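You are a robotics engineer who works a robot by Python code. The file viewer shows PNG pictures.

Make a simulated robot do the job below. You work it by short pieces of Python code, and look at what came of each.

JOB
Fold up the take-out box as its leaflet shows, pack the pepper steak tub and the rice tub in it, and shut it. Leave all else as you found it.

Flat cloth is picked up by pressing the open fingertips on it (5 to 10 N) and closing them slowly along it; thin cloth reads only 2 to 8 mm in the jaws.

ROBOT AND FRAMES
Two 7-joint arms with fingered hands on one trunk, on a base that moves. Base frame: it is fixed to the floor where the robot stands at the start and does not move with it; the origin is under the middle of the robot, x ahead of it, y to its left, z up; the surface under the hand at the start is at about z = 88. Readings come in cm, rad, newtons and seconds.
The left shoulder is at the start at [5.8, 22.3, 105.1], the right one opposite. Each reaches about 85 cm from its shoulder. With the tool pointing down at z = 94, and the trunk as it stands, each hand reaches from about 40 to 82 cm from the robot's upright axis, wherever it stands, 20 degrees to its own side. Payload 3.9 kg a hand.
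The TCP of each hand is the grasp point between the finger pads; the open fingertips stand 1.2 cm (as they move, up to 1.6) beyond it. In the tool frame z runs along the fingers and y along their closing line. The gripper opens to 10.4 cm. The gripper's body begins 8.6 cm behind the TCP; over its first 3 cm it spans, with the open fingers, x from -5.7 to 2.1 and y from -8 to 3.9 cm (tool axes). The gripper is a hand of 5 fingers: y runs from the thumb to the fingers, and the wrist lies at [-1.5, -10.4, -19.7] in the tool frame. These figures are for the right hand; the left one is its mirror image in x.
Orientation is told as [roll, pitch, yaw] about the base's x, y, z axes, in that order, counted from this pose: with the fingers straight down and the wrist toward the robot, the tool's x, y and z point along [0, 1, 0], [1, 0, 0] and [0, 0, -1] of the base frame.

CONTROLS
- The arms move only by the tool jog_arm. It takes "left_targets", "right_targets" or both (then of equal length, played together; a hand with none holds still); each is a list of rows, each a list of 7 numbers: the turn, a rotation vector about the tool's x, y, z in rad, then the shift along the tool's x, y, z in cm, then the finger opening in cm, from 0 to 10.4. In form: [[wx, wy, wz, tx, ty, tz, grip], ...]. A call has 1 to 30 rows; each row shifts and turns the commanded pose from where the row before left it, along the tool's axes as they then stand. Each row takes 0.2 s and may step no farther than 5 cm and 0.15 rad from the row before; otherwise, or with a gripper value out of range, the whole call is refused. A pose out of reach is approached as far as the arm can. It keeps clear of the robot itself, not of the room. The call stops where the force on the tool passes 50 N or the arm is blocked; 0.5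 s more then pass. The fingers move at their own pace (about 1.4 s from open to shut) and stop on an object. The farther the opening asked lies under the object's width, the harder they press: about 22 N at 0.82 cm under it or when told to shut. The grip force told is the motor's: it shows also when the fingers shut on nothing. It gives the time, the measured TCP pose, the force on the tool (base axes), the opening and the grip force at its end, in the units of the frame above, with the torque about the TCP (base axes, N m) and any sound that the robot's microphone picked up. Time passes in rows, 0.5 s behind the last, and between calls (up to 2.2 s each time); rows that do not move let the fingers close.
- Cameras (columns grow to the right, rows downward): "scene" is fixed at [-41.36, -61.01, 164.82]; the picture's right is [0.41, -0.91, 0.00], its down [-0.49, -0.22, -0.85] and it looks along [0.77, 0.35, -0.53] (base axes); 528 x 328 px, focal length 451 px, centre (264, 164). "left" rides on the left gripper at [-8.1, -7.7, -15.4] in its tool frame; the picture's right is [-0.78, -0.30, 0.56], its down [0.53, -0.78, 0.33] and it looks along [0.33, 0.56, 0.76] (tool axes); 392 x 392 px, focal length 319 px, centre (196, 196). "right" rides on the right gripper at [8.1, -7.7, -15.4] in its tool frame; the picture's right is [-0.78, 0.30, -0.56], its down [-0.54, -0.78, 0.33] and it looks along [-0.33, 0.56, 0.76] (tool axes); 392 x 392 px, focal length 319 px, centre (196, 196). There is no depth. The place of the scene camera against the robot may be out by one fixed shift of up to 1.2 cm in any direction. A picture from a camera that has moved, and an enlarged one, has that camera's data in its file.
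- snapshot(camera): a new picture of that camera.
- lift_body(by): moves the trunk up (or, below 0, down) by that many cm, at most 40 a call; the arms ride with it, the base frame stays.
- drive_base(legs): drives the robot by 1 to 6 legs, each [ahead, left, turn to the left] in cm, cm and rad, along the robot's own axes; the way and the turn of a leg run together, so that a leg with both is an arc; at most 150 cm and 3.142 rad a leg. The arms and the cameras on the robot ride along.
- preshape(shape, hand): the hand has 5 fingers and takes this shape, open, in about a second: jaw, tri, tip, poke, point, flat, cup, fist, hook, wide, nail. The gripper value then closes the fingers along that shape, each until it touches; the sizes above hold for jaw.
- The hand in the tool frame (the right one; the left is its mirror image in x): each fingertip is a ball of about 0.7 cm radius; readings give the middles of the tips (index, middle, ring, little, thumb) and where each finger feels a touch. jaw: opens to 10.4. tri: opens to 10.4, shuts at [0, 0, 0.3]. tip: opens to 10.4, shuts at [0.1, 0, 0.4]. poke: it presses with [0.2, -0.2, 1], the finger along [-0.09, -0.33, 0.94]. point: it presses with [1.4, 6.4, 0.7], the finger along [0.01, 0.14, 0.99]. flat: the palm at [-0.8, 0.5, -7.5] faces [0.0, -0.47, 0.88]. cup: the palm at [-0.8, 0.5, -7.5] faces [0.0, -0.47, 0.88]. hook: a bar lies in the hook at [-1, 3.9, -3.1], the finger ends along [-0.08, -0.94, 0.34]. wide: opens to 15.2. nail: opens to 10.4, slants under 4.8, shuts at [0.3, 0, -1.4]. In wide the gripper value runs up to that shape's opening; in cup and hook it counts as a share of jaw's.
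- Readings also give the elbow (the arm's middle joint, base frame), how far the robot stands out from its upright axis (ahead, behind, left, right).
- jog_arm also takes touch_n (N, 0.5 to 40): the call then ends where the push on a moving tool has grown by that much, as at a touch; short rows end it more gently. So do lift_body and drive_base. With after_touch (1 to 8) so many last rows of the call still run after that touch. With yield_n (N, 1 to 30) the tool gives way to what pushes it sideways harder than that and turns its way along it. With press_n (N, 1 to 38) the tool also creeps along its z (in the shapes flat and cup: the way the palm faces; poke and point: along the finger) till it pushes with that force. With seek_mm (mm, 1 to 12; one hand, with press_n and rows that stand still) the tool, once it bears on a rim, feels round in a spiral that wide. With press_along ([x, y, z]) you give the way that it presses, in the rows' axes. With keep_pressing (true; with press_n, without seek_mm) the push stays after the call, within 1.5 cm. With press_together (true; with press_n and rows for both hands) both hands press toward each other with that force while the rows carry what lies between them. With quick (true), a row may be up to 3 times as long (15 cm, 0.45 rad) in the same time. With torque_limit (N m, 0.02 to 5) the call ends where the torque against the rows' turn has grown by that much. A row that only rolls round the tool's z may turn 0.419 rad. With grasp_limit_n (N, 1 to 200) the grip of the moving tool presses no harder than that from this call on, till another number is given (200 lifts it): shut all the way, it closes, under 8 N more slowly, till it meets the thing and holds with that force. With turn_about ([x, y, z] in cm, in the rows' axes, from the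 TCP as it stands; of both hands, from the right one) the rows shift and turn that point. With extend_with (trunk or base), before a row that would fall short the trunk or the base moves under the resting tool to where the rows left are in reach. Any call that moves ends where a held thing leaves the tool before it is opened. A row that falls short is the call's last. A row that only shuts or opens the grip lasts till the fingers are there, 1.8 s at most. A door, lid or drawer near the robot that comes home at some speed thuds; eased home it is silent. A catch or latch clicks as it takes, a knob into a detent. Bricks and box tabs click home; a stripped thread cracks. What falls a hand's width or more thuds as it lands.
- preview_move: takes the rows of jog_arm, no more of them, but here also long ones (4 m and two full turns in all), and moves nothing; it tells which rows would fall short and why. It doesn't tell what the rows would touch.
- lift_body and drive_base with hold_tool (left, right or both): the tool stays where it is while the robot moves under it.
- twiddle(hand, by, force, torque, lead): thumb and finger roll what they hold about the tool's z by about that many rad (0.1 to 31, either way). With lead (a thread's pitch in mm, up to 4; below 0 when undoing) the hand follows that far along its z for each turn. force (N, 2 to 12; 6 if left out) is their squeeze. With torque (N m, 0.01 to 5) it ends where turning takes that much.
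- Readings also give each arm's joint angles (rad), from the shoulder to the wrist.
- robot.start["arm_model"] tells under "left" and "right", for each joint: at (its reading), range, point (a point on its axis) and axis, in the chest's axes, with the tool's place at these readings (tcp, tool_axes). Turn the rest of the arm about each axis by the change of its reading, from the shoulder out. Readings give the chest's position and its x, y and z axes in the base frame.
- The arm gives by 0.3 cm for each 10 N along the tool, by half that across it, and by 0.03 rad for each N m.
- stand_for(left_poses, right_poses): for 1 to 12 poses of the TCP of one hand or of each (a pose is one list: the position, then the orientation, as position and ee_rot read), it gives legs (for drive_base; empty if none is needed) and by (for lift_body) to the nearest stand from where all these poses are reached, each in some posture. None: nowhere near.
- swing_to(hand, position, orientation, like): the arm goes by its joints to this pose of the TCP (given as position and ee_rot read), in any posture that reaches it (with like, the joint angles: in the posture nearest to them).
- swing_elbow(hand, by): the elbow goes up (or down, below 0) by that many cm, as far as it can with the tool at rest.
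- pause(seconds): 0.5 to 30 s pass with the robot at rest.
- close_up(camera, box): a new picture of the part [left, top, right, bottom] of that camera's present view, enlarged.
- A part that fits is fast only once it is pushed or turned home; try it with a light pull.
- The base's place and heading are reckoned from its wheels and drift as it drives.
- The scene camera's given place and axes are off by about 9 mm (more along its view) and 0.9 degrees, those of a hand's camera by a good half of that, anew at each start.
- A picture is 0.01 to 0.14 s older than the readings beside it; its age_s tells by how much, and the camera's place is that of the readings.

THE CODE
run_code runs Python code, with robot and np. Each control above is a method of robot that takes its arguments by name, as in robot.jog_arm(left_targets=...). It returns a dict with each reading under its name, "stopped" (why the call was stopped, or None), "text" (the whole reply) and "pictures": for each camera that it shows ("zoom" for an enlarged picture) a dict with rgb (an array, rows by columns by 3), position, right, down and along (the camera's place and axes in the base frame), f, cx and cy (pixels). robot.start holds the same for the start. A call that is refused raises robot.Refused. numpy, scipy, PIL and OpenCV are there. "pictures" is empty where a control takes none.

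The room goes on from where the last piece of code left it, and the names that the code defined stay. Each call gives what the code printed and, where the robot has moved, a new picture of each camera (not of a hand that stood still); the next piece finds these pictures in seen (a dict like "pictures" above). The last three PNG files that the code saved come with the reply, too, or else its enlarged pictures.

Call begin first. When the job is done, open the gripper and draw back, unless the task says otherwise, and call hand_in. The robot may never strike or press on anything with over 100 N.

Request:
begin()

```text
The code runs in /workdir/runs/start0.
t: 0.0
left_position: [45.83, 17.3, 103.11]
left_ee_rot: [0.001, 0.002, 0.0]
left_contact_force: [0.1, -0.9, 0.1]
left_torque: [0.0, 0.01, 0.02]
left_width: 10.36
left_grip_force: 0.1
left_shape: jaw
left_fingertips: [[-0.55, 5.9, 0.31], [1.13, 5.87, 0.36], [2.82, 5.98, 0.01], [4.28, 5.71, -1.93], [-0.03, -5.92, 0.3]]
left_joint angles: [1.676, 0.717, -0.824, 2.115, 1.215, -2.012, 1.119]
left_elbow: [31.71, 42.75, 104.9]
right_position: [46.26, -21.71, 109.15]
right_ee_rot: [0.0, -0.001, 0.001]
right_contact_force: [0.7, 0.3, 0.3]
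right_torque: [0.0, 0.0, -0.01]
right_width: 10.34
right_grip_force: 0.1
right_shape: jaw
right_fingertips: [[0.55, 5.77, 0.3], [-1.11, 5.91, 0.4], [-2.86, 5.85, 0.03], [-4.28, 5.75, -1.92], [0.02, -5.82, 0.17]]
right_joint angles: [1.841, 0.805, -0.824, 1.969, -1.805, 2.009, -2.169]
right_elbow: [29.53, -44.93, 108.77]
trunk travel left (down, up): [-17.5, 21.6]
robot x, y, heading: [-0.45, -0.09, 0.002]
stands out: [53.8, 42.4, 50.4, 52.8]
chest position: [2.01, -0.0, 105.67]
chest axes: [[0.9857, 0.0, -0.1684], [0.0, 1.0, 0.0002], [0.1684, -0.0002, 0.9857]]
at 0 s; pictures: scene, right, left
```

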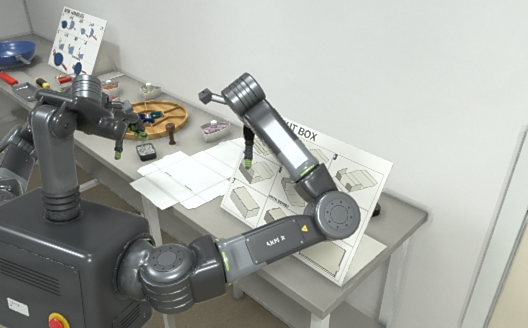

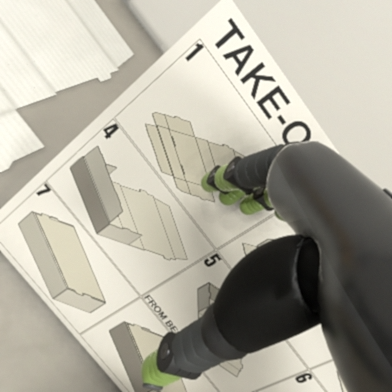

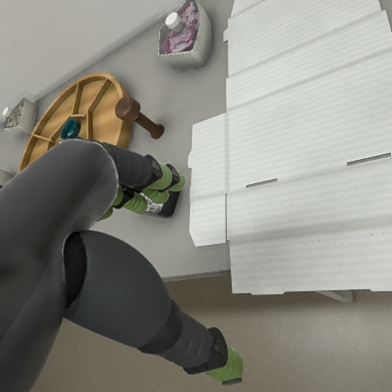

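```python
import numpy as np, json
from PIL import Image
print(robot.start.keys())
print(robot.start['arm_model'])
for k,v in robot.start['pictures'].items(): print(k,{a:b for a,b in v.items() if a!='rgb'})
r=robot.close_up(camera='scene',box=[100,60,280,220])
r=robot.close_up(camera='scene',box=[210,100,410,300])
r=robot.close_up(camera='scene',box=[0,0,200,140])
```

```text
dict_keys(['stopped', 'text', 't', 'left_position', 'left_ee_rot', 'left_contact_force', 'left_torque', 'left_width', 'left_grip_force', 'left_shape', 'left_fingertips', 'left_joint angles', 'left_elbow', 'right_position', 'right_ee_rot', 'right_contact_force', 'right_torque', 'right_width', 'right_grip_force', 'right_shape', 'right_fingertips', 'right_joint angles', 'right_elbow', 'trunk travel left (down, up)', 'robot x, y, heading', 'stands out', 'chest position', 'chest axes', 'pictures', 'arm_model'])
{'left': {'at': [1.67569, 0.71716, -0.82362, 2.11499, 1.21457, -2.01167, 1.11823], 'range': [[-1.15192, 2.96706], [-0.40143, 2.56563], [-2.56563, 2.56563], [0.03491, 2.51327], [-2.86234, 2.86234], [-2.00713, 2.00713], [-3.00197, 3.00197]], 'point': [[3.79, 15.37, 0.04], [3.79, 22.32, 0.03], [11.16, 28.78, 0.82], [29.16, 42.75, 4.12], [30.47, 35.43, 10.63], [29.65, 18.71, 22.56], [33.66, 18.71, 18.8]], 'axis': [[0.0, -1.0, 0.0002], [-0.1066, 0.0002, 0.9943], [-0.7494, -0.6572, -0.0802], [0.5223, -0.5123, -0.6817], [0.0399, 0.8132, -0.5806], [-0.6163, -0.4374, -0.6549], [-0.7283, 0.0001, 0.6853]], 'slides': [False, False, False, False, False, False, False], 'tcp': [43.29, 17.21, 4.89], 'tool_axes': [[0.0, 1.0, -0.0002], [0.9856, 0.0, 0.1692], [0.1692, -0.0002, -0.9856]]}, 'right': {'at': [1.8422, 0.8039, -0.82432, 1.96891, -1.80519, 2.00818, -2.1691], 'range': [[-1.15192, 2.96706], [-0.40143, 2.56563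], [-2.56563, 2.56563], [0.03491, 2.51327], [-2.86234, 2.86234], [-2.00713, 2.00713], [-3.00197, 3.00197]], 'point': [[3.79, -15.33, 0.04], [3.79, -22.29, 0.04], [10.36, -29.36, 1.88], [26.33, -44.86, 7.77], [28.21, -38.54, 15.14], [29.06, -23.14, 28.74], [33.06, -23.14, 24.97]], 'axis': [[0.0, -1.0, 0.0002], [0.2698, -0.0002, -0.9629], [0.6681, -0.7201, 0.1874], [-0.669, -0.4711, 0.5749], [0.0412, 0.7488, 0.6615], [-0.5665, 0.5629, -0.6019], [0.7281, -0.0001, -0.6855]], 'slides': [False, False, False, False, False, False, False], 'tcp': [42.69, -21.65, 11.06], 'tool_axes': [[-0.0002, 1.0, -0.0004], [0.9856, 0.0003, 0.169], [0.169, -0.0003, -0.9856]]}}
scene {'position': array([-41.36, -61.01, 164.82]), 'right': array([ 0.4085, -0.9128,  0.    ]), 'down': array([-0.4879, -0.2183, -0.8452]), 'along': array([ 0.7714,  0.3452, -0.5345]), 'f': 450.6, 'cx': 264.0, 'cy': 164.0, 'age_s': 0.044}
right {'position': array([ 38.29, -13.56, 124.58]), 'right': array([ 0.295 , -0.7767,  0.5565]), 'down': array([-0.7776, -0.5335, -0.3326]), 'along': array([ 0.5553, -0.3346, -0.7614]), 'f': 318.9, 'cx': 196.0, 'cy': 196.0, 'age_s': 0.022}
left {'position': array([ 38.11,   8.95, 118.6 ]), 'right': array([-0.2974, -0.7765, -0.5555]), 'down': array([-0.7772,  0.5349, -0.3315]), 'along': array([ 0.5546,  0.3332, -0.7626]), 'f': 318.9, 'cx': 196.0, 'cy': 196.0, 'age_s': 0.041}
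at 0 s; pictures: 002_zoom.png, 003_zoom.png, 004_zoom.png
```

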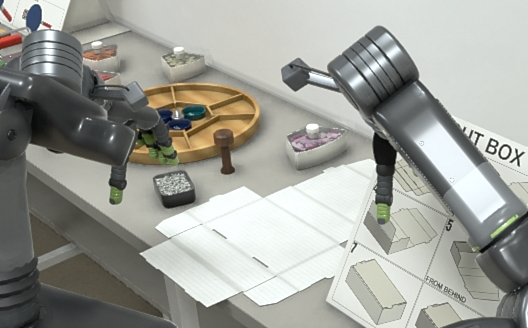

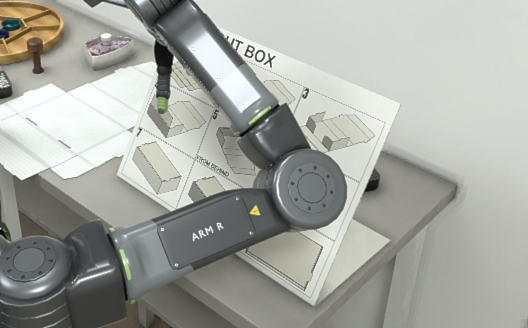

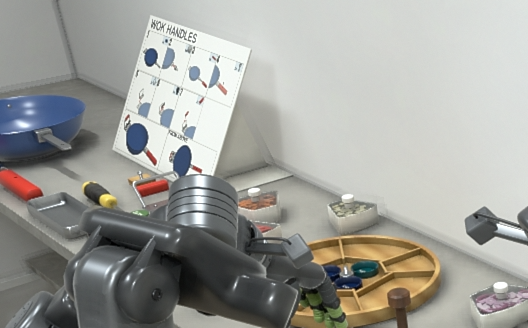

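```python
from scipy.spatial.transform import Rotation as Rot
import cv2
R0=np.array([[0,1,0],[1,0,0],[0,0,-1.]]).T
def rpy2R(rpy): return Rot.from_euler('xyz',rpy).as_matrix()@R0
def R2rpy(R): return Rot.from_matrix(R@R0.T).as_euler('xyz')
S={'last':robot.start}
def upd(r):
    if 'left_position' in r: S['last']=r
    return r
def pose(h):
    r=S['last']; return np.array(r[h+'_position'],float), rpy2R(r[h+'_ee_rot'])
def ray(c,u,v):
    d=np.array(c['along'])+(u-c['cx'])/c['f']*np.array(c['right'])+(v-c['cy'])/c['f']*np.array(c['down'])
    return np.array(c['position']),d/np.linalg.norm(d)
def onz(c,u,v,z=88):
    p,d=ray(c,u,v); return p+d*(z-p[2])/d[2]
def proj(c,P):
    d=np.array(P,float)-np.array(c['position']); z=d@np.array(c['along'])
    return np.array([c['cx']+c['f']*(d@np.array(c['right']))/z, c['cy']+c['f']*(d@np.array(c['down']))/z]).T
def tri(obs):
    A=np.zeros((3,3));b=np.zeros(3)
    for c,u,v in obs:
        p,d=ray(c,u,v);M=np.eye(3)-np.outer(d,d);A+=M;b+=M@p
    X=np.linalg.solve(A,b)
    return X,[float(np.linalg.norm(np.cross(X-ray(c,u,v)[0],ray(c,u,v)[1]))) for c,u,v in obs]
np.set_printoptions(precision=2,suppress=True,linewidth=150)
P0=robot.start['pictures']
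sc=P0['scene']
for n,uv in dict(lbl=(221,205),lbr=(343,286),tabcorner=(324,316),tabfar=(428,212),b1=(131,185),b2=(161,208),tub=(147,158)).items(): print(n,onz(sc,*uv))
for n,uv in dict(a=(232,293),b=(195,246),c=(192,125),d=(227,113),e=(392,290),tub=(165,205)).items(): print(n,onz(P0['left'],*uv))
print(tri([(sc,131,185),(P0['left'],232,293)]))
print(tri([(sc,280,113),(P0['right'],222,0)]))
```

```text
lbl [45.09 -9.19 88.  ]
lbr [ 30.18 -48.32  88.  ]
tabcorner [ 20.61 -46.95  88.  ]
tabfar [ 65.42 -62.27  88.  ]
b1 [42.71 19.9  88.  ]
b2 [37.12  5.29 88.  ]
tub [57.27 24.89 88.  ]
a [47.51 22.44 88.  ]
b [54.44 24.74 88.  ]
c [70.93 19.   88.  ]
d [68.61 13.92 88.  ]
e [41.74  9.3  88.  ]
tub [62.04 27.01 88.  ]
(array([48.95, 25.26, 82.49]), [0.46629932565382837, 0.46629932565384513])
(array([ 71.43, -15.87, 107.27]), [1.1508675137579718, 1.150867513757963])
at 0 s; pictures: none, as the robot has not moved
```

```python
CMD={h:pose(h) for h in ('left','right')}
GR={'left':10.4,'right':10.4}
def mkrows(p0,Ra,p1,Rb,g,n=None,step=3.0,astep=0.12):
    rv=Rot.from_matrix(Ra.T@Rb).as_rotvec()
    if n is None: n=max(1,int(np.ceil(max(np.linalg.norm(p1-p0)/step,np.linalg.norm(rv)/astep))))
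    rows=[];R=Ra.copy()
    for i in range(n):
        rows.append(list(rv/n)+list(R.T@(p1-p0)/n)+[g])
        R=R@Rot.from_rotvec(rv/n).as_matrix()
    return [[float(x) for x in r] for r in rows]
def show(r,hs=('left','right')):
    print('t',r.get('t'),'stopped:',r.get('stopped'))
    for h in hs:
        if h+'_position' in r: print(' ',h,r[h+'_position'],r[h+'_ee_rot'],'F',r[h+'_contact_force'],'T',r[h+'_torque'],'w',r[h+'_width'],'gf',r[h+'_grip_force'],'elb',r[h+'_elbow'])
    for l in r['text'].split('\n'):
        if any(w in l.lower() for w in ('sound','click','thud','short','touch','crack')): print('  >>',l)
def mv(h,p=None,R=None,g=None,step=3.0,astep=0.12,quiet=False,**kw):
    p0,Ra=pose(h)
    p1=p0 if p is None else np.array(p,float)
    if R is None: Rb=Ra
    elif np.shape(R)==(3,): Rb=rpy2R(R)
    else: Rb=R
    if g is not None: GR[h]=g
    rows=mkrows(p0,Ra,p1,Rb,GR[h],step=step,astep=astep)
    while rows:
        r=upd(robot.jog_arm(**{h+'_targets':rows[:30]},**kw)); rows=rows[30:]
        if r['stopped']: break
    if not quiet: show(r,(h,))
    return r
def pv(h,p,R):
    p0,Ra=pose(h)
    Rb=rpy2R(R) if np.shape(R)==(3,) else R
    rows=mkrows(p0,Ra,np.array(p,float),Rb,GR[h],n=8)
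    print(robot.preview_move(**{h+'_targets':rows})['text'])
pv('right',[38,-28,122],[0,-0.2,0])
r=mv('right',[46,-22,120])
r=mv('right',[38,-28,122],[0,-0.2,0])
print(r['text'])
```

```text
every row is in reach
right fingertips at the last pose, as now bent (base frame): [[43.6, -27.4, 123.1], [43.7, -29.1, 123.0], [43.6, -30.8, 123.4], [43.0, -32.3, 125.2], [32.1, -28.0, 120.8]]
t 1.4 stopped: None
  right [46.02, -21.93, 120.11] [0.0, -0.001, 0.002] F [-0.1, 0.1, 0.6] T [0.03, 0.01, 0.01] w 10.4 gf 0.0 elb [25.45, -43.93, 119.89]
t 2.7 stopped: None
  right [37.97, -28.15, 121.99] [0.001, -0.197, 0.0] F [-0.6, 0.1, 0.1] T [-0.03, 0.0, 0.0] w 10.4 gf 0.2 elb [17.19, -50.48, 118.11]
t: 2.7
left_position: [45.75, 17.13, 103.12]
left_ee_rot: [0.001, 0.002, 0.0]
left_contact_force: [-0.5, 0.6, 0.1]
left_torque: [0.0, -0.02, -0.01]
left_width: 10.36
left_grip_force: 0.1
left_shape: jaw
left_fingertips: [[-0.55, 5.9, 0.31], [1.13, 5.87, 0.36], [2.82, 5.98, 0.01], [4.28, 5.71, -1.93], [-0.03, -5.92, 0.3]]
left_joint angles: [1.679, 0.717, -0.827, 2.11, 1.216, -2.009, 1.117]
left_elbow: [31.66, 42.68, 104.8]
right_position: [37.97, -28.15, 121.99]
right_ee_rot: [0.001, -0.197, 0.0]
right_contact_force: [-0.6, 0.1, 0.1]
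right_torque: [-0.03, 0.0, 0.0]
right_width: 10.4
right_grip_force: 0.2
right_shape: jaw
right_fingertips: [[0.55, 5.77, 0.3], [-1.11, 5.91, 0.4], [-2.86, 5.85, 0.03], [-4.28, 5.75, -1.92], [0.02, -5.82, 0.17]]
right_joint angles: [2.546, 1.07, -1.216, 1.923, -1.473, 1.88, -2.278]
right_elbow: [17.19, -50.48, 118.11]
right joints allow a turn about the tool's z of: [0.698, -0.698]
trunk travel left (down, up): [-17.5, 21.6]
robot x, y, heading: [-0.45, -0.09, 0.002]
stands out: [53.3, 42.4, 50.4, 57.6]
chest position: [1.89, -0.08, 105.68]
chest axes: [[0.9858, 0.0002, -0.168], [-0.0001, 1.0, 0.0007], [0.168, -0.0007, 0.9858]]
at 3 s; pictures: scene, right
```

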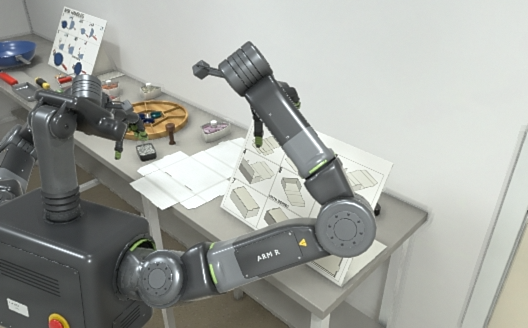

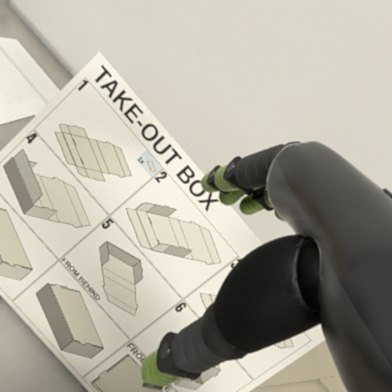

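```python
def zoom(cam,box,name=None,rot=0,scale=2):
    r=robot.close_up(camera=cam,box=box); c=r['pictures']['zoom']
    if name:
        im=Image.fromarray(c['rgb']); im=im.resize((im.width*scale,im.height*scale),Image.LANCZOS).rotate(rot,Image.BICUBIC,expand=False); im.save(name)
    return c
A1=seen['right']
c=zoom('right',[45,70,175,200],'a.png',48)
c=zoom('right',[110,165,240,295],'b.png',48)
c=zoom('right',[-0,125,120,245],'c.png',48)
print(c['rgb'].shape)
```

```text
(392, 392, 3)
at 3 s; pictures: a.png, b.png, c.png
```

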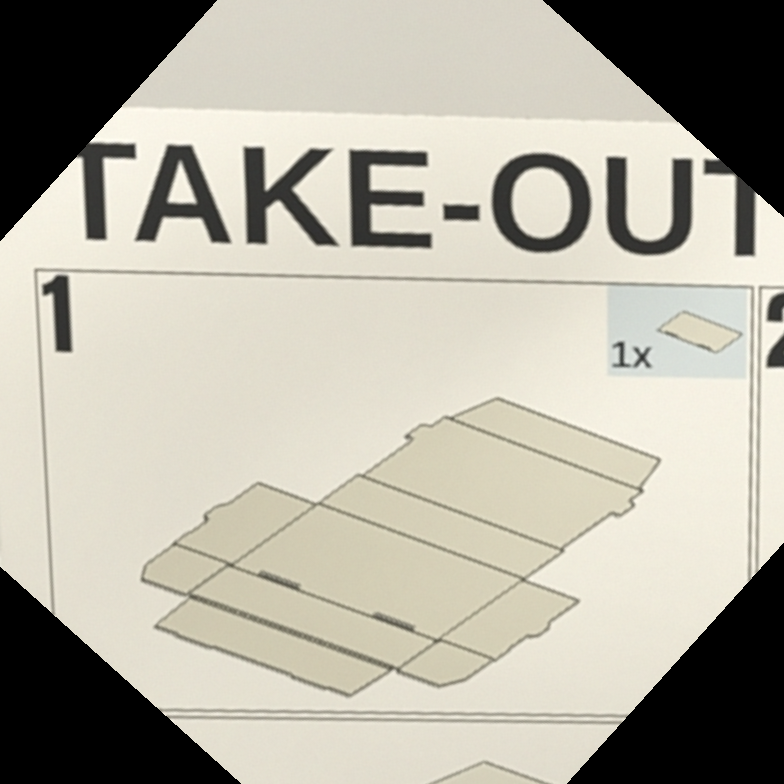

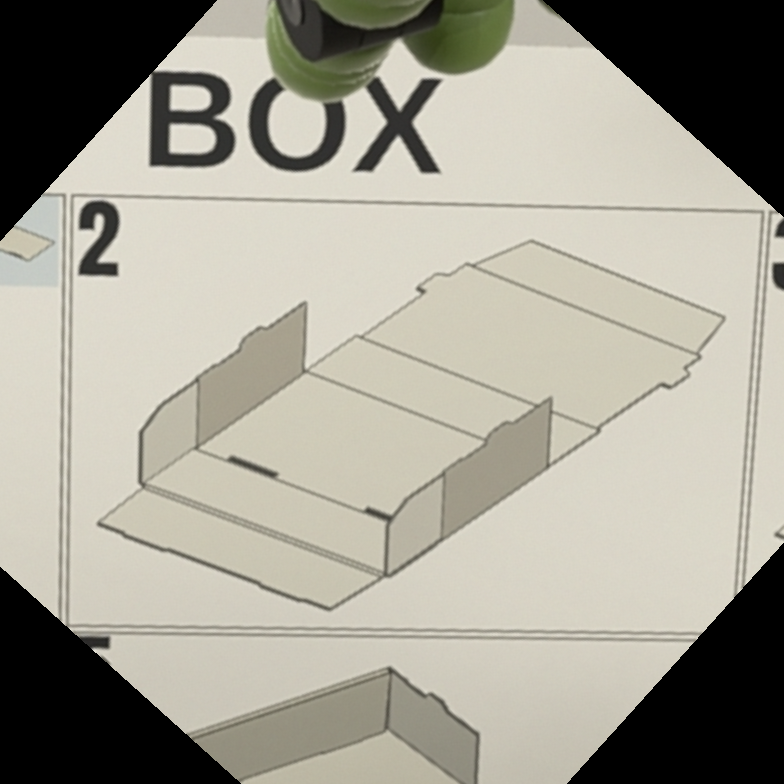

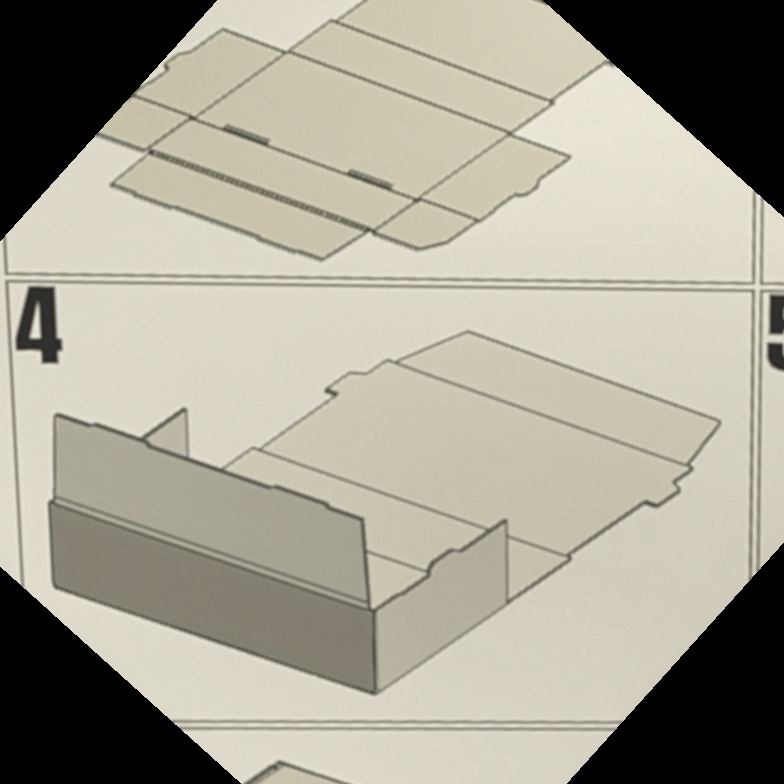

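```python
c=zoom('right',[65,220,185,340],'a.png',48)
c=zoom('right',[10,255,135,380],'b.png',48)
r=mv('right',[27,-40,116],[0,-0.2,0])
```

```text
t 5.0 stopped: None
  right [26.86, -39.83, 116.05] [0.002, -0.199, -0.002] F [0.6, 0.1, -0.6] T [-0.01, 0.03, -0.04] w 10.4 gf 0.0 elb [6.54, -55.18, 107.16]
at 5 s; pictures: scene, right, a.png, b.png
```

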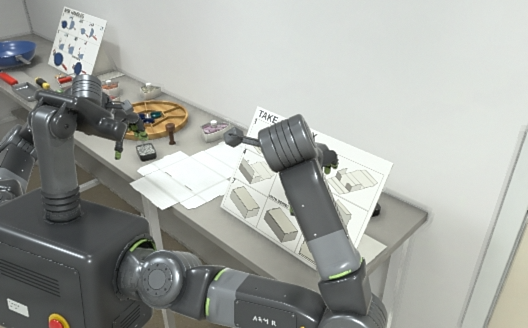

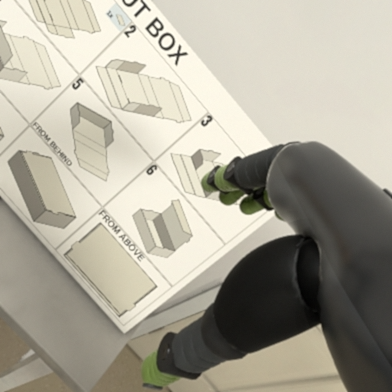

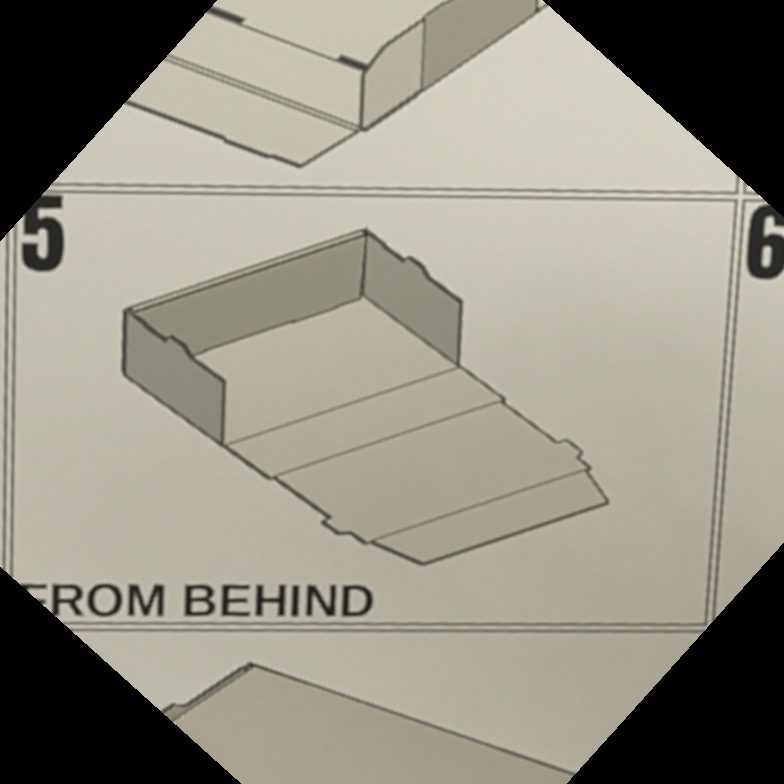

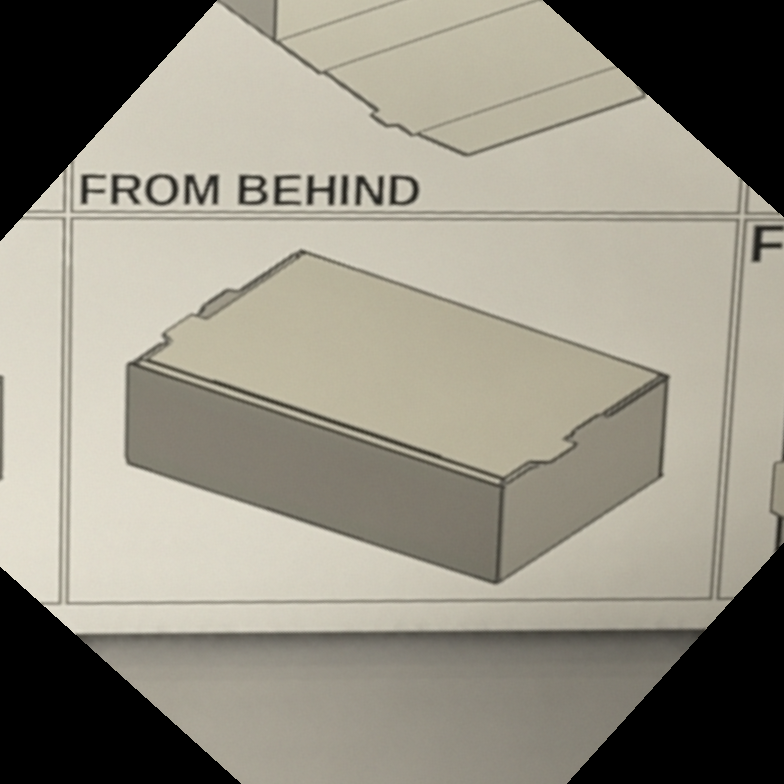

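```python
A2=seen['right']
c=zoom('right',[110,175,215,280],'a.png',48)
c=zoom('right',[50,205,170,325],'b.png',48)
c=robot.close_up(camera='scene',box=[325,150,390,205])['pictures']['zoom']; Image.fromarray(c['rgb']).resize((c['rgb'].shape[1]*2,c['rgb'].shape[0]*2),Image.LANCZOS).save('c.png')
```

```text
at 5 s; pictures: a.png, b.png, c.png
```

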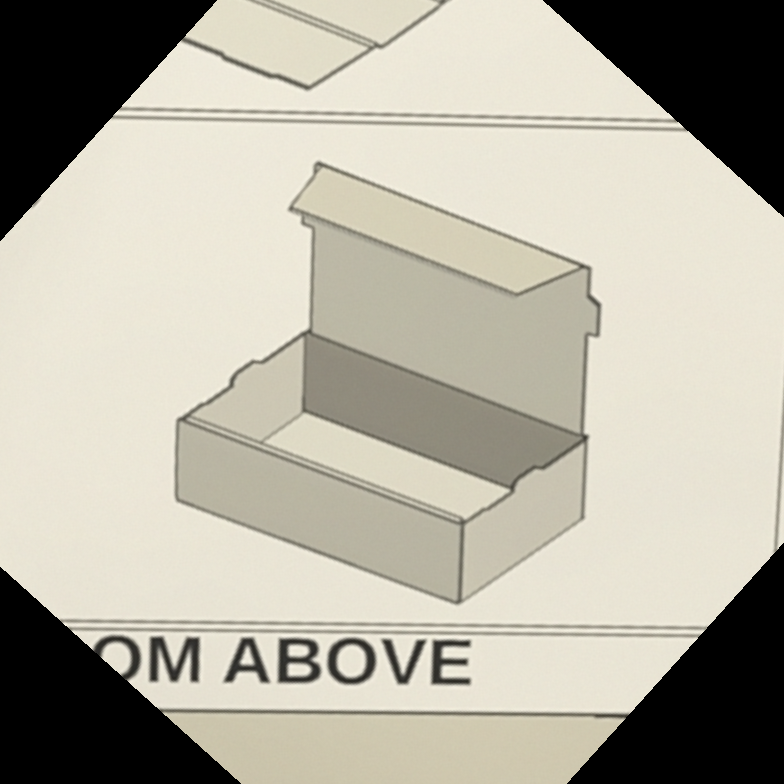

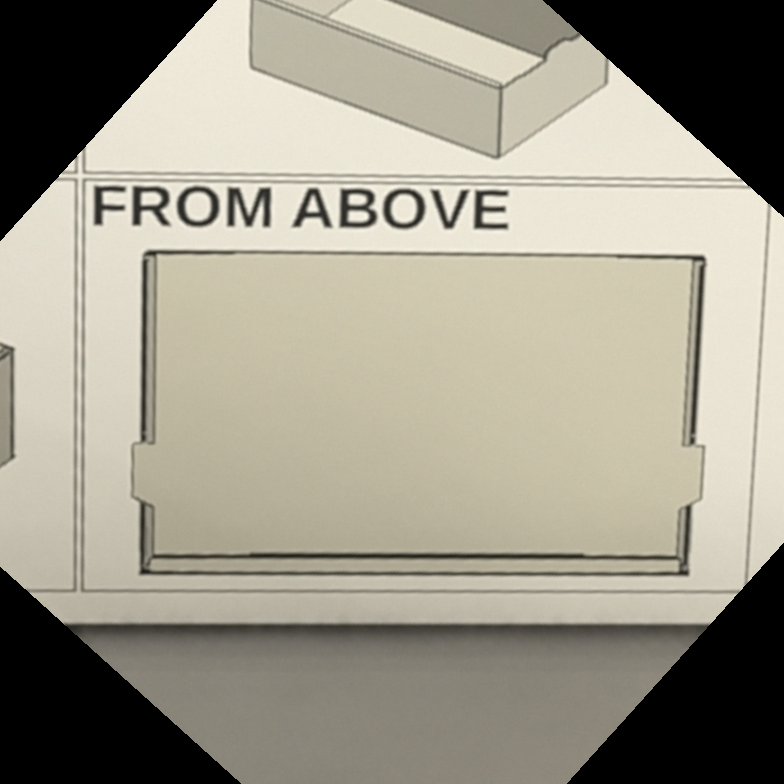

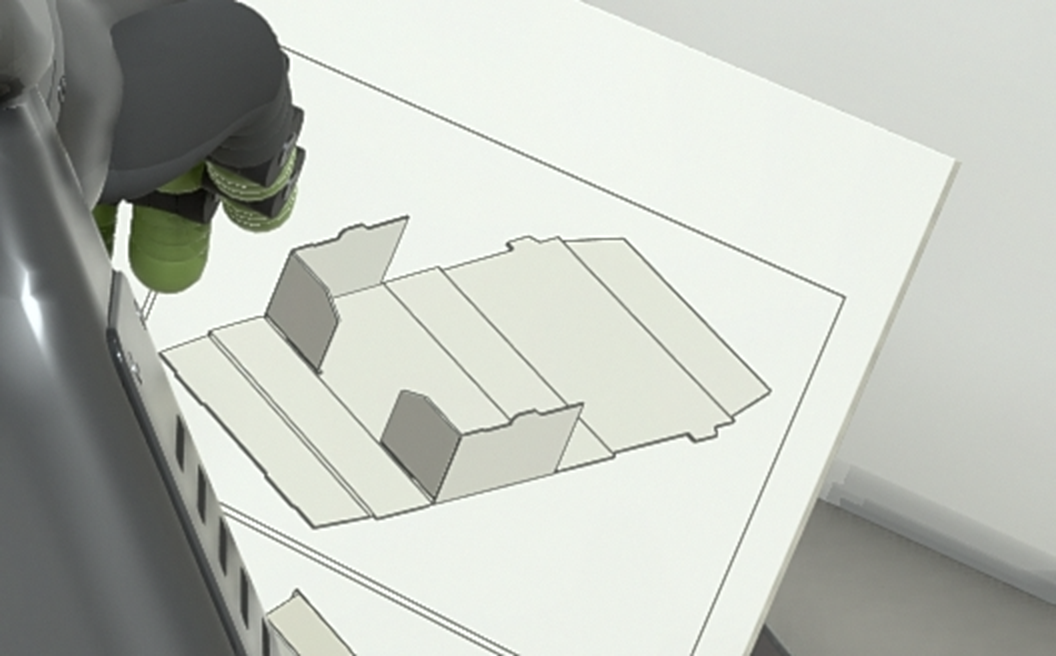

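```python
r=mv('right',[36,-40,128],[0,-0.2,0])
pv('right',[52,-52,125],[0,0,-0.5])
pv('left',[48,18,122],[0,0.2,0])
r=mv('left',[48,18,120],[0,0.2,0])
r=mv('right',[50,-52,125],[0,0,-0.5])
```

```text
t 7.2 stopped: None
  right [36.11, -39.93, 127.99] [0.002, -0.199, -0.002] F [0.0, -0.4, 0.2] T [-0.04, 0.03, 0.01] w 10.4 gf 0.1 elb [14.4, -51.14, 117.53]
every row is in reach
right fingertips at the last pose, as now bent (base frame): [[57.2, -54.3, 124.9], [56.5, -55.9, 124.8], [55.7, -57.4, 125.2], [54.8, -58.6, 127.1], [46.7, -49.2, 124.9]]
every row is in reach
left fingertips at the last pose, as now bent (base frame): [[53.4, 17.5, 120.6], [53.5, 19.2, 120.5], [53.7, 20.9, 120.9], [53.7, 22.4, 122.8], [42.0, 18.1, 123.0]]
t 9.6 stopped: None
  left [47.81, 18.17, 120.15] [0.0, 0.199, -0.003] F [-0.4, 0.2, 0.7] T [0.03, 0.01, 0.04] w 10.36 gf 0.1 elb [29.14, 38.44, 121.17]
t 11.4 stopped: None
  right [49.95, -51.89, 125.13] [-0.002, -0.005, -0.498] F [0.1, 1.1, -0.7] T [0.01, 0.06, 0.03] w 10.4 gf 0.0 elb [21.36, -46.41, 121.48]
at 11 s; pictures: scene, right, left
```

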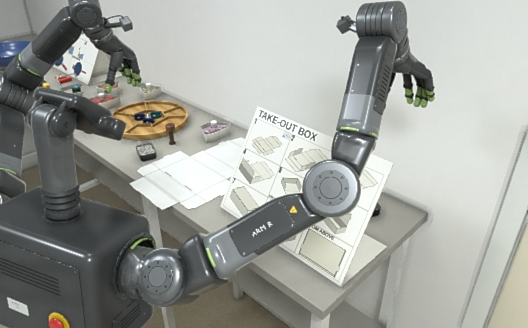

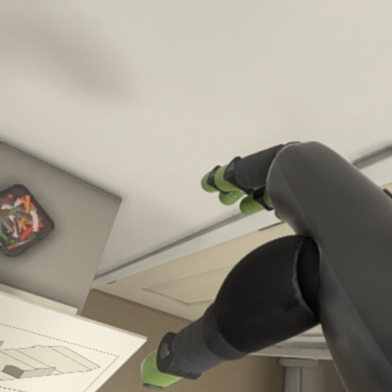

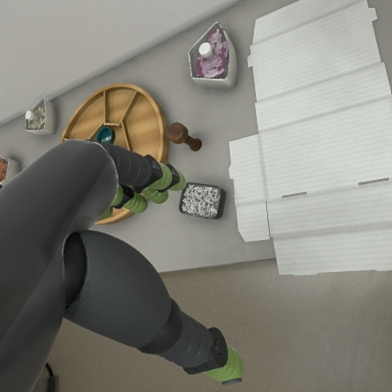

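```python
B1=dict(seen)
c=zoom('left',[165,165,240,240],'a.png',0)
r=mv('right',[58,-46,126],[0.0,0.25,0.3])
```

```text
t 12.6 stopped: None
  right [51.75, -50.73, 125.41] [-0.015, 0.05, -0.326] F [0.4, 0.1, 0.4] T [-0.03, 0.01, -0.04] w 10.4 gf 0.1 elb [21.06, -43.86, 124.72]
  >> right hand out of reach, approached as far as the arm can: row 2 (row 2: joint 7 at its end (1 is at the shoulder); short by 0.7 cm and 0.07 rad)
at 13 s; pictures: scene, right, a.png
```

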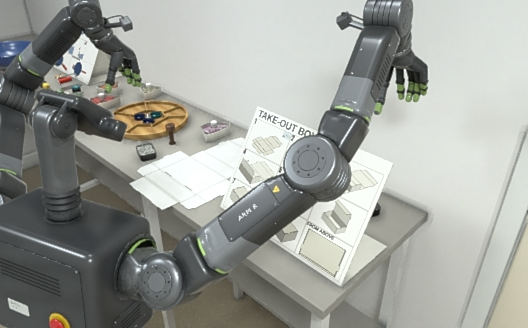

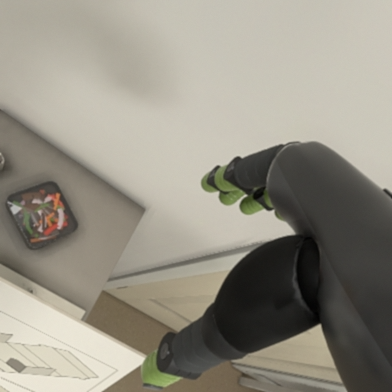

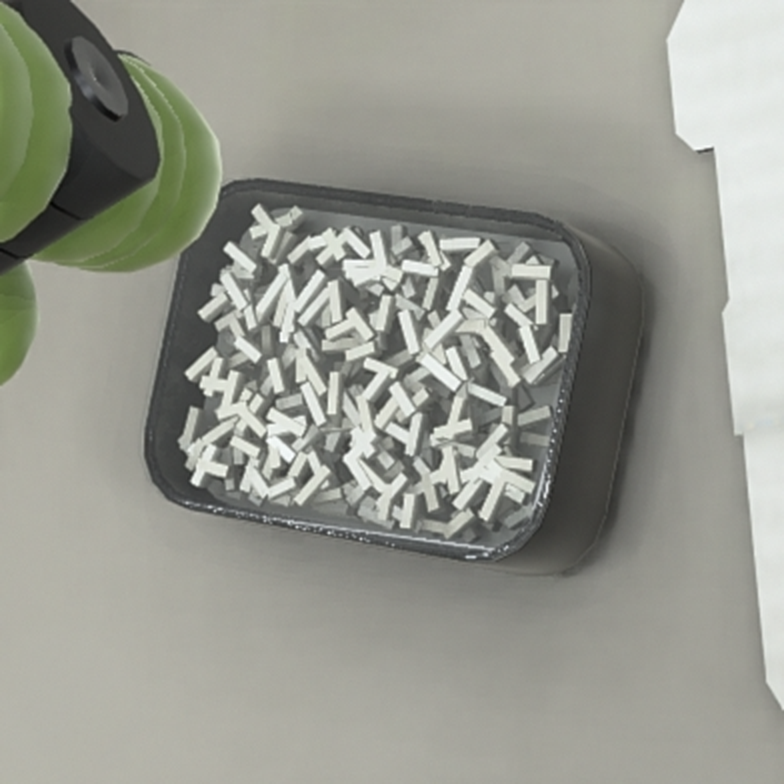

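```python
AM=robot.start['arm_model']
def fk(h,q,r=None,full=False):
    r=r or S['last']; m=AM[h]
    Rc=np.array(r['chest axes']).T; pc=np.array(r['chest position'])
    R=np.eye(3);t=np.zeros(3);pts=[]
    for i in range(7):
        a=np.array(m['axis'][i]);p=np.array(m['point'][i])
        pts.append(pc+Rc@(R@p+t))
        Ri=Rot.from_rotvec(a/np.linalg.norm(a)*(q[i]-m['at'][i])).as_matrix()
        t=t+R@(p-Ri@p);R=R@Ri
    P=pc+Rc@(R@np.array(m['tcp'])+t);RR=Rc@R@np.array(m['tool_axes']).T
    return (P,RR,np.array(pts)) if full else (P,RR)
from scipy.optimize import least_squares
def ik(h,p,R,q0,r=None,w=0.02):
    if np.shape(R)==(3,): R=rpy2R(R)
    rg=np.array(AM[h]['range']);q0=np.clip(q0,rg[:,0]+1e-3,rg[:,1]-1e-3)
    def f(q):
        P,RR=fk(h,q,r); return np.r_[P-p,20*Rot.from_matrix(RR@R.T).as_rotvec(),w*(q-q0)]
    s=least_squares(f,q0,bounds=(rg[:,0],rg[:,1]))
    return s.x,float(np.linalg.norm(s.fun[:6]))
for h in ('left','right'):
    print(fk(h,S['last'][h+'_joint angles'])[0],pose(h)[0],S['last'][h+'_joint angles'])
r=upd(robot.lift_body(by=15)); print(r['text'])
```

```text
[ 47.55  18.25 120.12] [ 47.83  18.08 120.05] [2.311, 0.578, -1.196, 1.391, 1.6, -2.025, 0.841]
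[ 51.46 -50.57 125.57] [ 51.75 -50.73 125.41] [2.672, 0.768, -1.824, 0.684, -1.606, 1.752, -3.018]
t: 14.9
left_position: [47.92, 18.04, 134.87]
left_ee_rot: [-0.002, 0.197, -0.003]
left_contact_force: [0.4, -0.9, 0.3]
left_torque: [0.01, -0.01, -0.01]
left_width: 10.36
left_grip_force: 0.1
left_shape: jaw
left_fingertips: [[-0.55, 5.9, 0.31], [1.13, 5.87, 0.36], [2.82, 5.98, 0.01], [4.28, 5.71, -1.93], [-0.03, -5.92, 0.3]]
left_joint angles: [2.077, 0.508, -1.138, 1.257, 1.459, -2.007, 0.731]
left_elbow: [27.09, 36.7, 135.32]
right_position: [44.96, -50.79, 146.81]
right_ee_rot: [0.021, -0.07, -0.332]
right_contact_force: [0.0, 0.1, 0.5]
right_torque: [-0.05, 0.0, -0.01]
right_width: 10.4
right_grip_force: 0.0
right_shape: jaw
right_fingertips: [[0.55, 5.77, 0.3], [-1.11, 5.91, 0.4], [-2.86, 5.85, 0.03], [-4.28, 5.75, -1.92], [0.02, -5.82, 0.17]]
right_joint angles: [2.653, 0.759, -1.874, 0.677, -1.573, 1.726, -3.012]
right_elbow: [14.24, -43.33, 142.71]
trunk travel left (down, up): [-32.5, 6.6]
robot x, y, heading: [-0.45, -0.09, 0.002]
stands out: [56.1, 35.2, 44.4, 57.6]
chest position: [-2.31, -0.12, 121.05]
chest axes: [[0.9998, 0.0, -0.0189], [0.0, 1.0, 0.0011], [0.0189, -0.0011, 0.9998]]
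the right hand was carried 6.7 cm aside
at 15 s; pictures: scene, right, left
```

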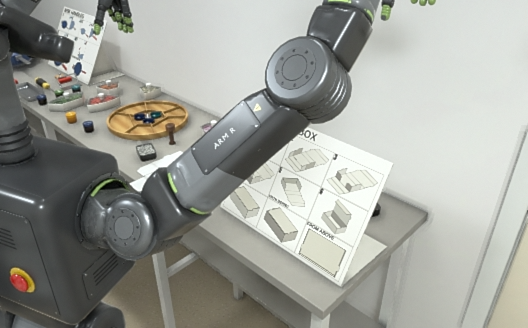

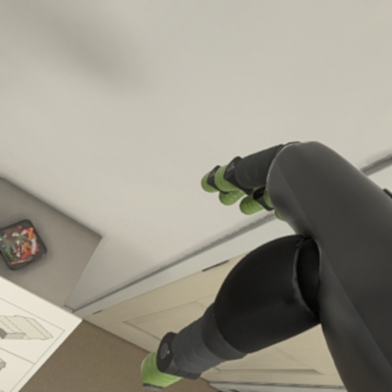

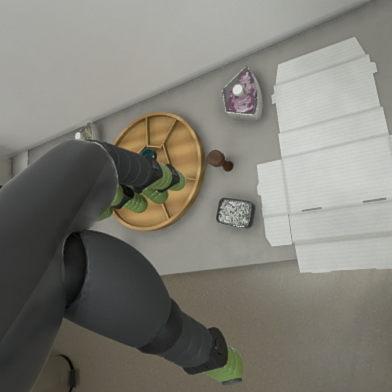

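```python
C1=dict(seen)
q,e=ik('right',np.array([55,-25,130.]),[0,0.15,0],np.array([2.0,0.5,-1.1,1.3,1.45,-1.9,0.7]));print(q,e)
q2,e=ik('right',np.array([55,-25,130.]),[0,0.15,0],np.array([2.0,0.5,-1.1,1.3,-1.6,1.9,-2.3]));print(q2,e)
r=upd(robot.swing_to(hand='right',position=[55,-25,130],orientation=[0,0.15,0],like=[float(x) for x in q]))
print(r['text'])
```

```text
[ 1.96  0.59 -1.18  1.14  1.34 -1.82  0.5 ] 9.182751688443769e-06
[ 1.98  0.59 -1.21  1.14 -1.78  1.81 -2.63] 1.287145396209629e-05
t: 22.4
left_position: [47.92, 18.2, 135.14]
left_ee_rot: [-0.002, 0.196, -0.001]
left_contact_force: [-0.1, 0.3, 0.2]
left_torque: [0.01, -0.02, -0.04]
left_width: 10.36
left_grip_force: 0.1
left_shape: jaw
left_fingertips: [[-0.55, 5.9, 0.31], [1.13, 5.87, 0.36], [2.82, 5.98, 0.01], [4.28, 5.71, -1.93], [-0.03, -5.92, 0.3]]
left_joint angles: [2.07, 0.513, -1.138, 1.271, 1.461, -2.005, 0.738]
left_elbow: [27.01, 36.52, 135.81]
right_position: [55.02, -25.09, 129.97]
right_ee_rot: [0.001, 0.154, -0.004]
right_contact_force: [0.2, -0.7, 0.6]
right_torque: [-0.01, -0.01, -0.01]
right_width: 10.4
right_grip_force: 0.0
right_shape: jaw
right_fingertips: [[0.55, 5.77, 0.3], [-1.11, 5.91, 0.4], [-2.86, 5.85, 0.03], [-4.28, 5.75, -1.92], [0.02, -5.82, 0.17]]
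right_joint angles: [1.988, 0.604, -1.236, 1.157, 1.382, -1.798, 0.522]
right_elbow: [27.16, -39.42, 132.72]
trunk travel left (down, up): [-32.5, 6.6]
robot x, y, heading: [-0.45, -0.09, 0.002]
stands out: [63.1, 34.9, 44.7, 46.9]
chest position: [-2.3, -0.04, 121.33]
chest axes: [[0.9998, 0.0, -0.0178], [0.0, 1.0, 0.0003], [0.0178, -0.0003, 0.9998]]
at 22 s; pictures: scene, right
```

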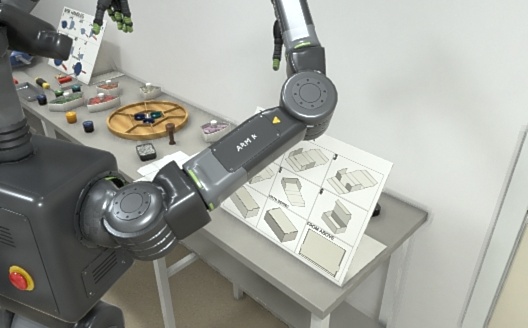

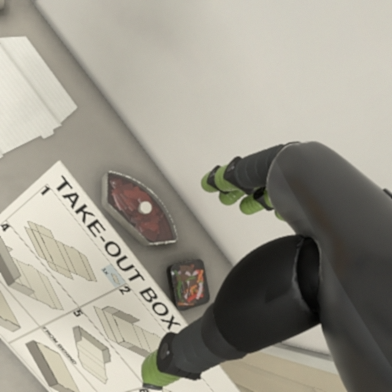

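```python
C2=dict(seen)
c=zoom('right',[155,250,225,320],'a.png',0)
r=mv('right',[52,-8,126],[0,0.2,0.0])
r=mv('left',[46,26,120],[0,0.2,0])
r=mv('right',[48,-10,116],[0,0.25,0.0])
```

```text
t 24.8 stopped: None
  right [51.92, -7.94, 125.89] [0.001, 0.192, 0.001] F [-0.1, 0.0, -1.0] T [0.0, -0.01, 0.01] w 10.4 gf 0.0 elb [30.91, -31.51, 132.46]
t 27.2 stopped: None
  left [45.82, 25.85, 120.21] [0.001, 0.205, -0.001] F [-1.1, -0.4, 1.0] T [0.02, 0.0, -0.01] w 10.36 gf 0.1 elb [21.22, 47.49, 128.66]
t 28.5 stopped: None
  right [47.9, -10.29, 116.31] [-0.001, 0.248, 0.001] F [-1.5, -0.4, 0.0] T [0.03, 0.0, 0.0] w 10.4 gf 0.2 elb [30.28, -37.21, 127.49]
at 28 s; pictures: scene, right, left, a.png
```

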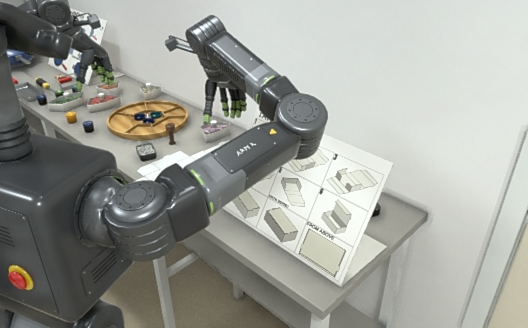

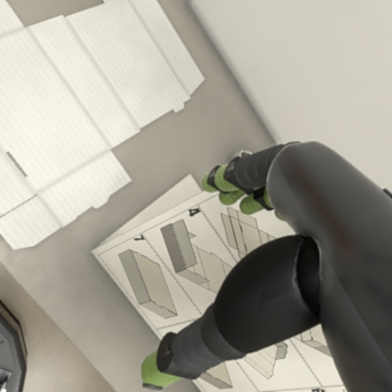

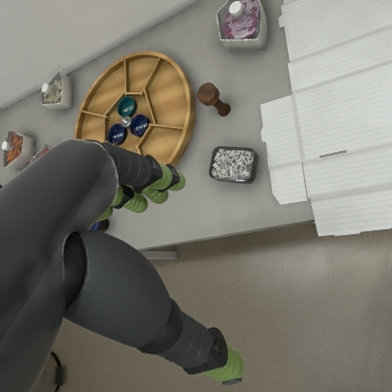

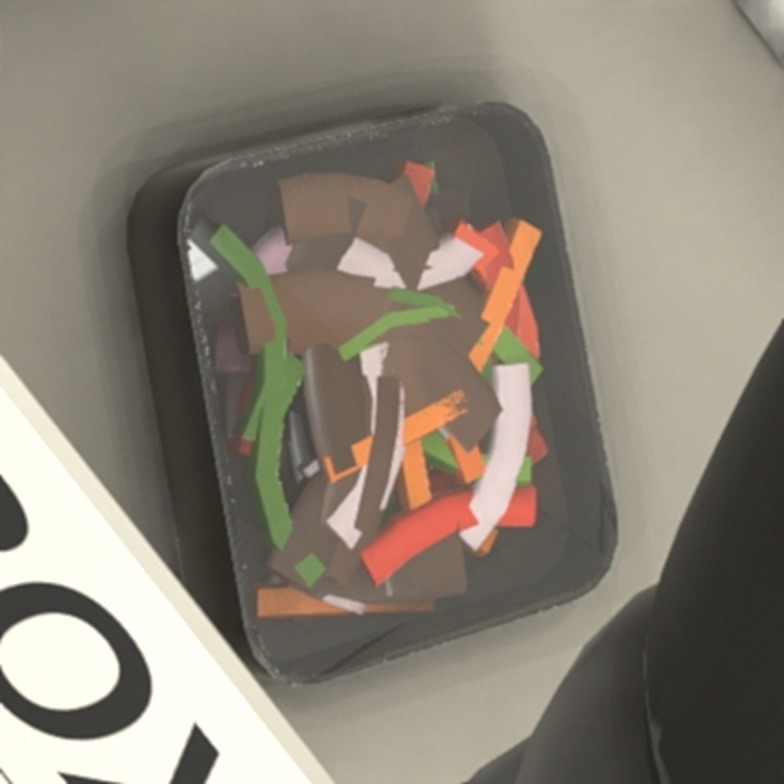

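```python
C3=dict(seen)
r=mv('left',[44,36,120],[0,0.2,0])
r=mv('right',[46,2,120],[0.15,0.25,0.0])
```

```text
t 29.7 stopped: None
  left [44.1, 36.12, 119.73] [0.002, 0.198, -0.001] F [0.5, -0.3, 0.4] T [-0.02, 0.0, -0.01] w 10.36 gf 0.0 elb [15.56, 52.01, 126.23]
t 31.2 stopped: None
  right [45.95, 2.13, 120.13] [0.153, 0.255, 0.002] F [0.0, 0.0, 0.1] T [0.02, 0.0, -0.03] w 10.4 gf 0.1 elb [32.8, -29.09, 129.11]
at 31 s; pictures: scene, right, left
```

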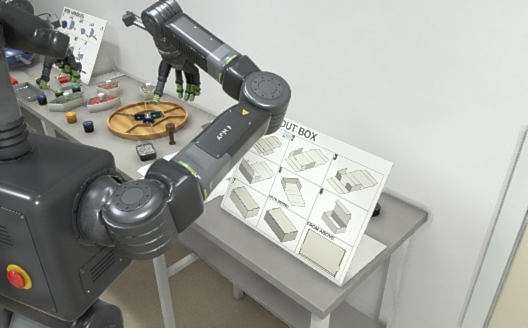

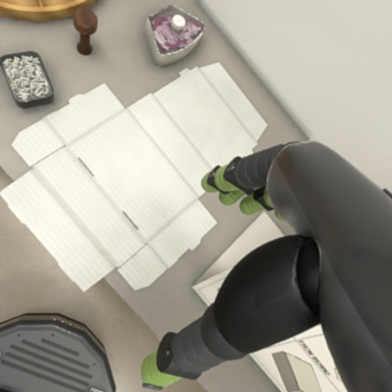

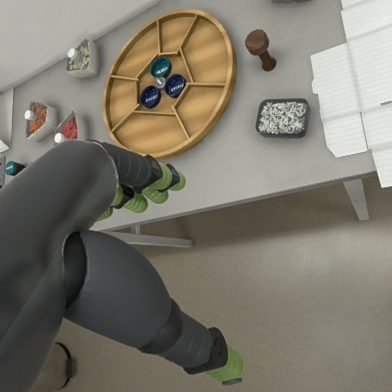

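```python
C4=dict(seen)
print(tri([(C4['right'],105,83),(C4['left'],310,56),(C3['left'],261,104),(C1['left'],257,165),(B1['left'],229,139),(P0['left'],192,125)]))
print(tri([(C4['right'],219,62),(C1['left'],276,66),(B1['left'],256,20)]))
print(tri([(C4['right'],267,125),(C3['right'],204,78),(C1['left'],355,37),(C2['right'],77,107)]))
print(tri([(C4['right'],0,193),(C3['left'],318,235),(C1['left'],299,272),(B1['left'],279,274),(P0['left'],232,293)]))
def tiles(cam,box=(0,0,392,392),n=3):
    out=[];l,t,r_,b=box;w=(r_-l)/n;hh=(b-t)/n
    for i in range(n):
        for j in range(n):
            out.append(robot.close_up(camera=cam,box=[int(l+i*w),int(t+j*hh),int(np.ceil(l+(i+1)*w)),int(np.ceil(t+(j+1)*hh))])['pictures']['zoom'])
    return out
def ortho(cs,z,xr,yr,s=20,name='o.png',grid=5,contrast=None,marks=None):
    H=int((xr[1]-xr[0])*s);W=int((yr[1]-yr[0])*s)
    X=xr[1]-(np.arange(H)+.5)/s;Y=yr[1]-(np.arange(W)+.5)/s
    XX,YY=np.meshgrid(X,Y,indexing='ij');P=np.stack([XX,YY,np.full_like(XX,z)],-1).reshape(-1,3)
    out=np.zeros((H,W,3),np.uint8)
    for c in cs:
        uv=proj(c,P).reshape(H,W,2).astype(np.float32)
        im=cv2.remap(np.ascontiguousarray(c['rgb']),uv[...,0]-.5,uv[...,1]-.5,cv2.INTER_LINEAR,borderMode=cv2.BORDER_REPLICATE)
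        m=(uv[...,0]>=0)&(uv[...,0]<=c['rgb'].shape[1])&(uv[...,1]>=0)&(uv[...,1]<=c['rgb'].shape[0])
        out[m]=im[m]
    if contrast: out=np.clip((out.astype(float)-contrast[0])*255/(contrast[1]-contrast[0]),0,255).astype(np.uint8)
    if grid:
        for x in range(int(np.ceil(xr[0]/grid)*grid),int(xr[1])+1,grid):
            v=int((xr[1]-x)*s);cv2.putText(out,str(x),(2,v-2),0,0.45,(255,0,0),1)
            for y in range(int(np.ceil(yr[0]/grid)*grid),int(yr[1])+1,grid):
                u=int((yr[1]-y)*s);cv2.drawMarker(out,(u,v),(255,0,0),cv2.MARKER_CROSS,7,1)
        for y in range(int(np.ceil(yr[0]/grid)*grid),int(yr[1])+1,grid):
            u=int((yr[1]-y)*s);cv2.putText(out,str(y),(u+2,12),0,0.45,(255,0,0),1)
    if marks is not None:
        for m in marks: cv2.circle(out,(int((yr[1]-m[1])*s),int((xr[1]-m[0])*s)),4,(0,0,255),1)
    Image.fromarray(out).save(name);return out
T4=tiles('right',(0,0,300,300),3)
```

```text
(array([70.72, 18.83, 88.14]), [0.6598739799521385, 0.1423008492569503, 0.02111235911757198, 0.3265180766715433, 0.47692331880859357, 0.11069534833358402])
(array([88.53,  3.81, 86.79]), [0.6266175813667979, 0.6220223338464632, 0.26752095903334105])
(array([ 81.37, -10.46,  87.83]), [0.36446163964118533, 0.20312719308650937, 0.5284760994596934, 0.224039580086036])
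(array([47.49, 22.43, 87.82]), [0.8175749730608778, 0.17492062445863255, 0.3981899092383396, 0.23626366119815687, 0.10465387845845836])
at 31 s; pictures: 046_zoom.png, 047_zoom.png, 048_zoom.png
```

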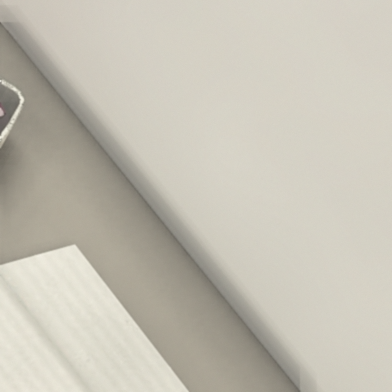

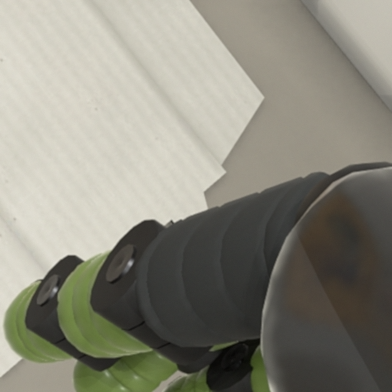

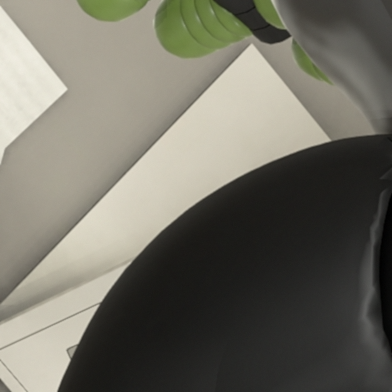

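```python
o=ortho([C4['right']]+T4,87.8,(35,95),(-20,38),s=18,name='a.png')
o=ortho([C1['left']],87.8,(35,105),(-20,60),s=11,name='b.png')
```

```text
at 31 s; pictures: a.png, b.png
```

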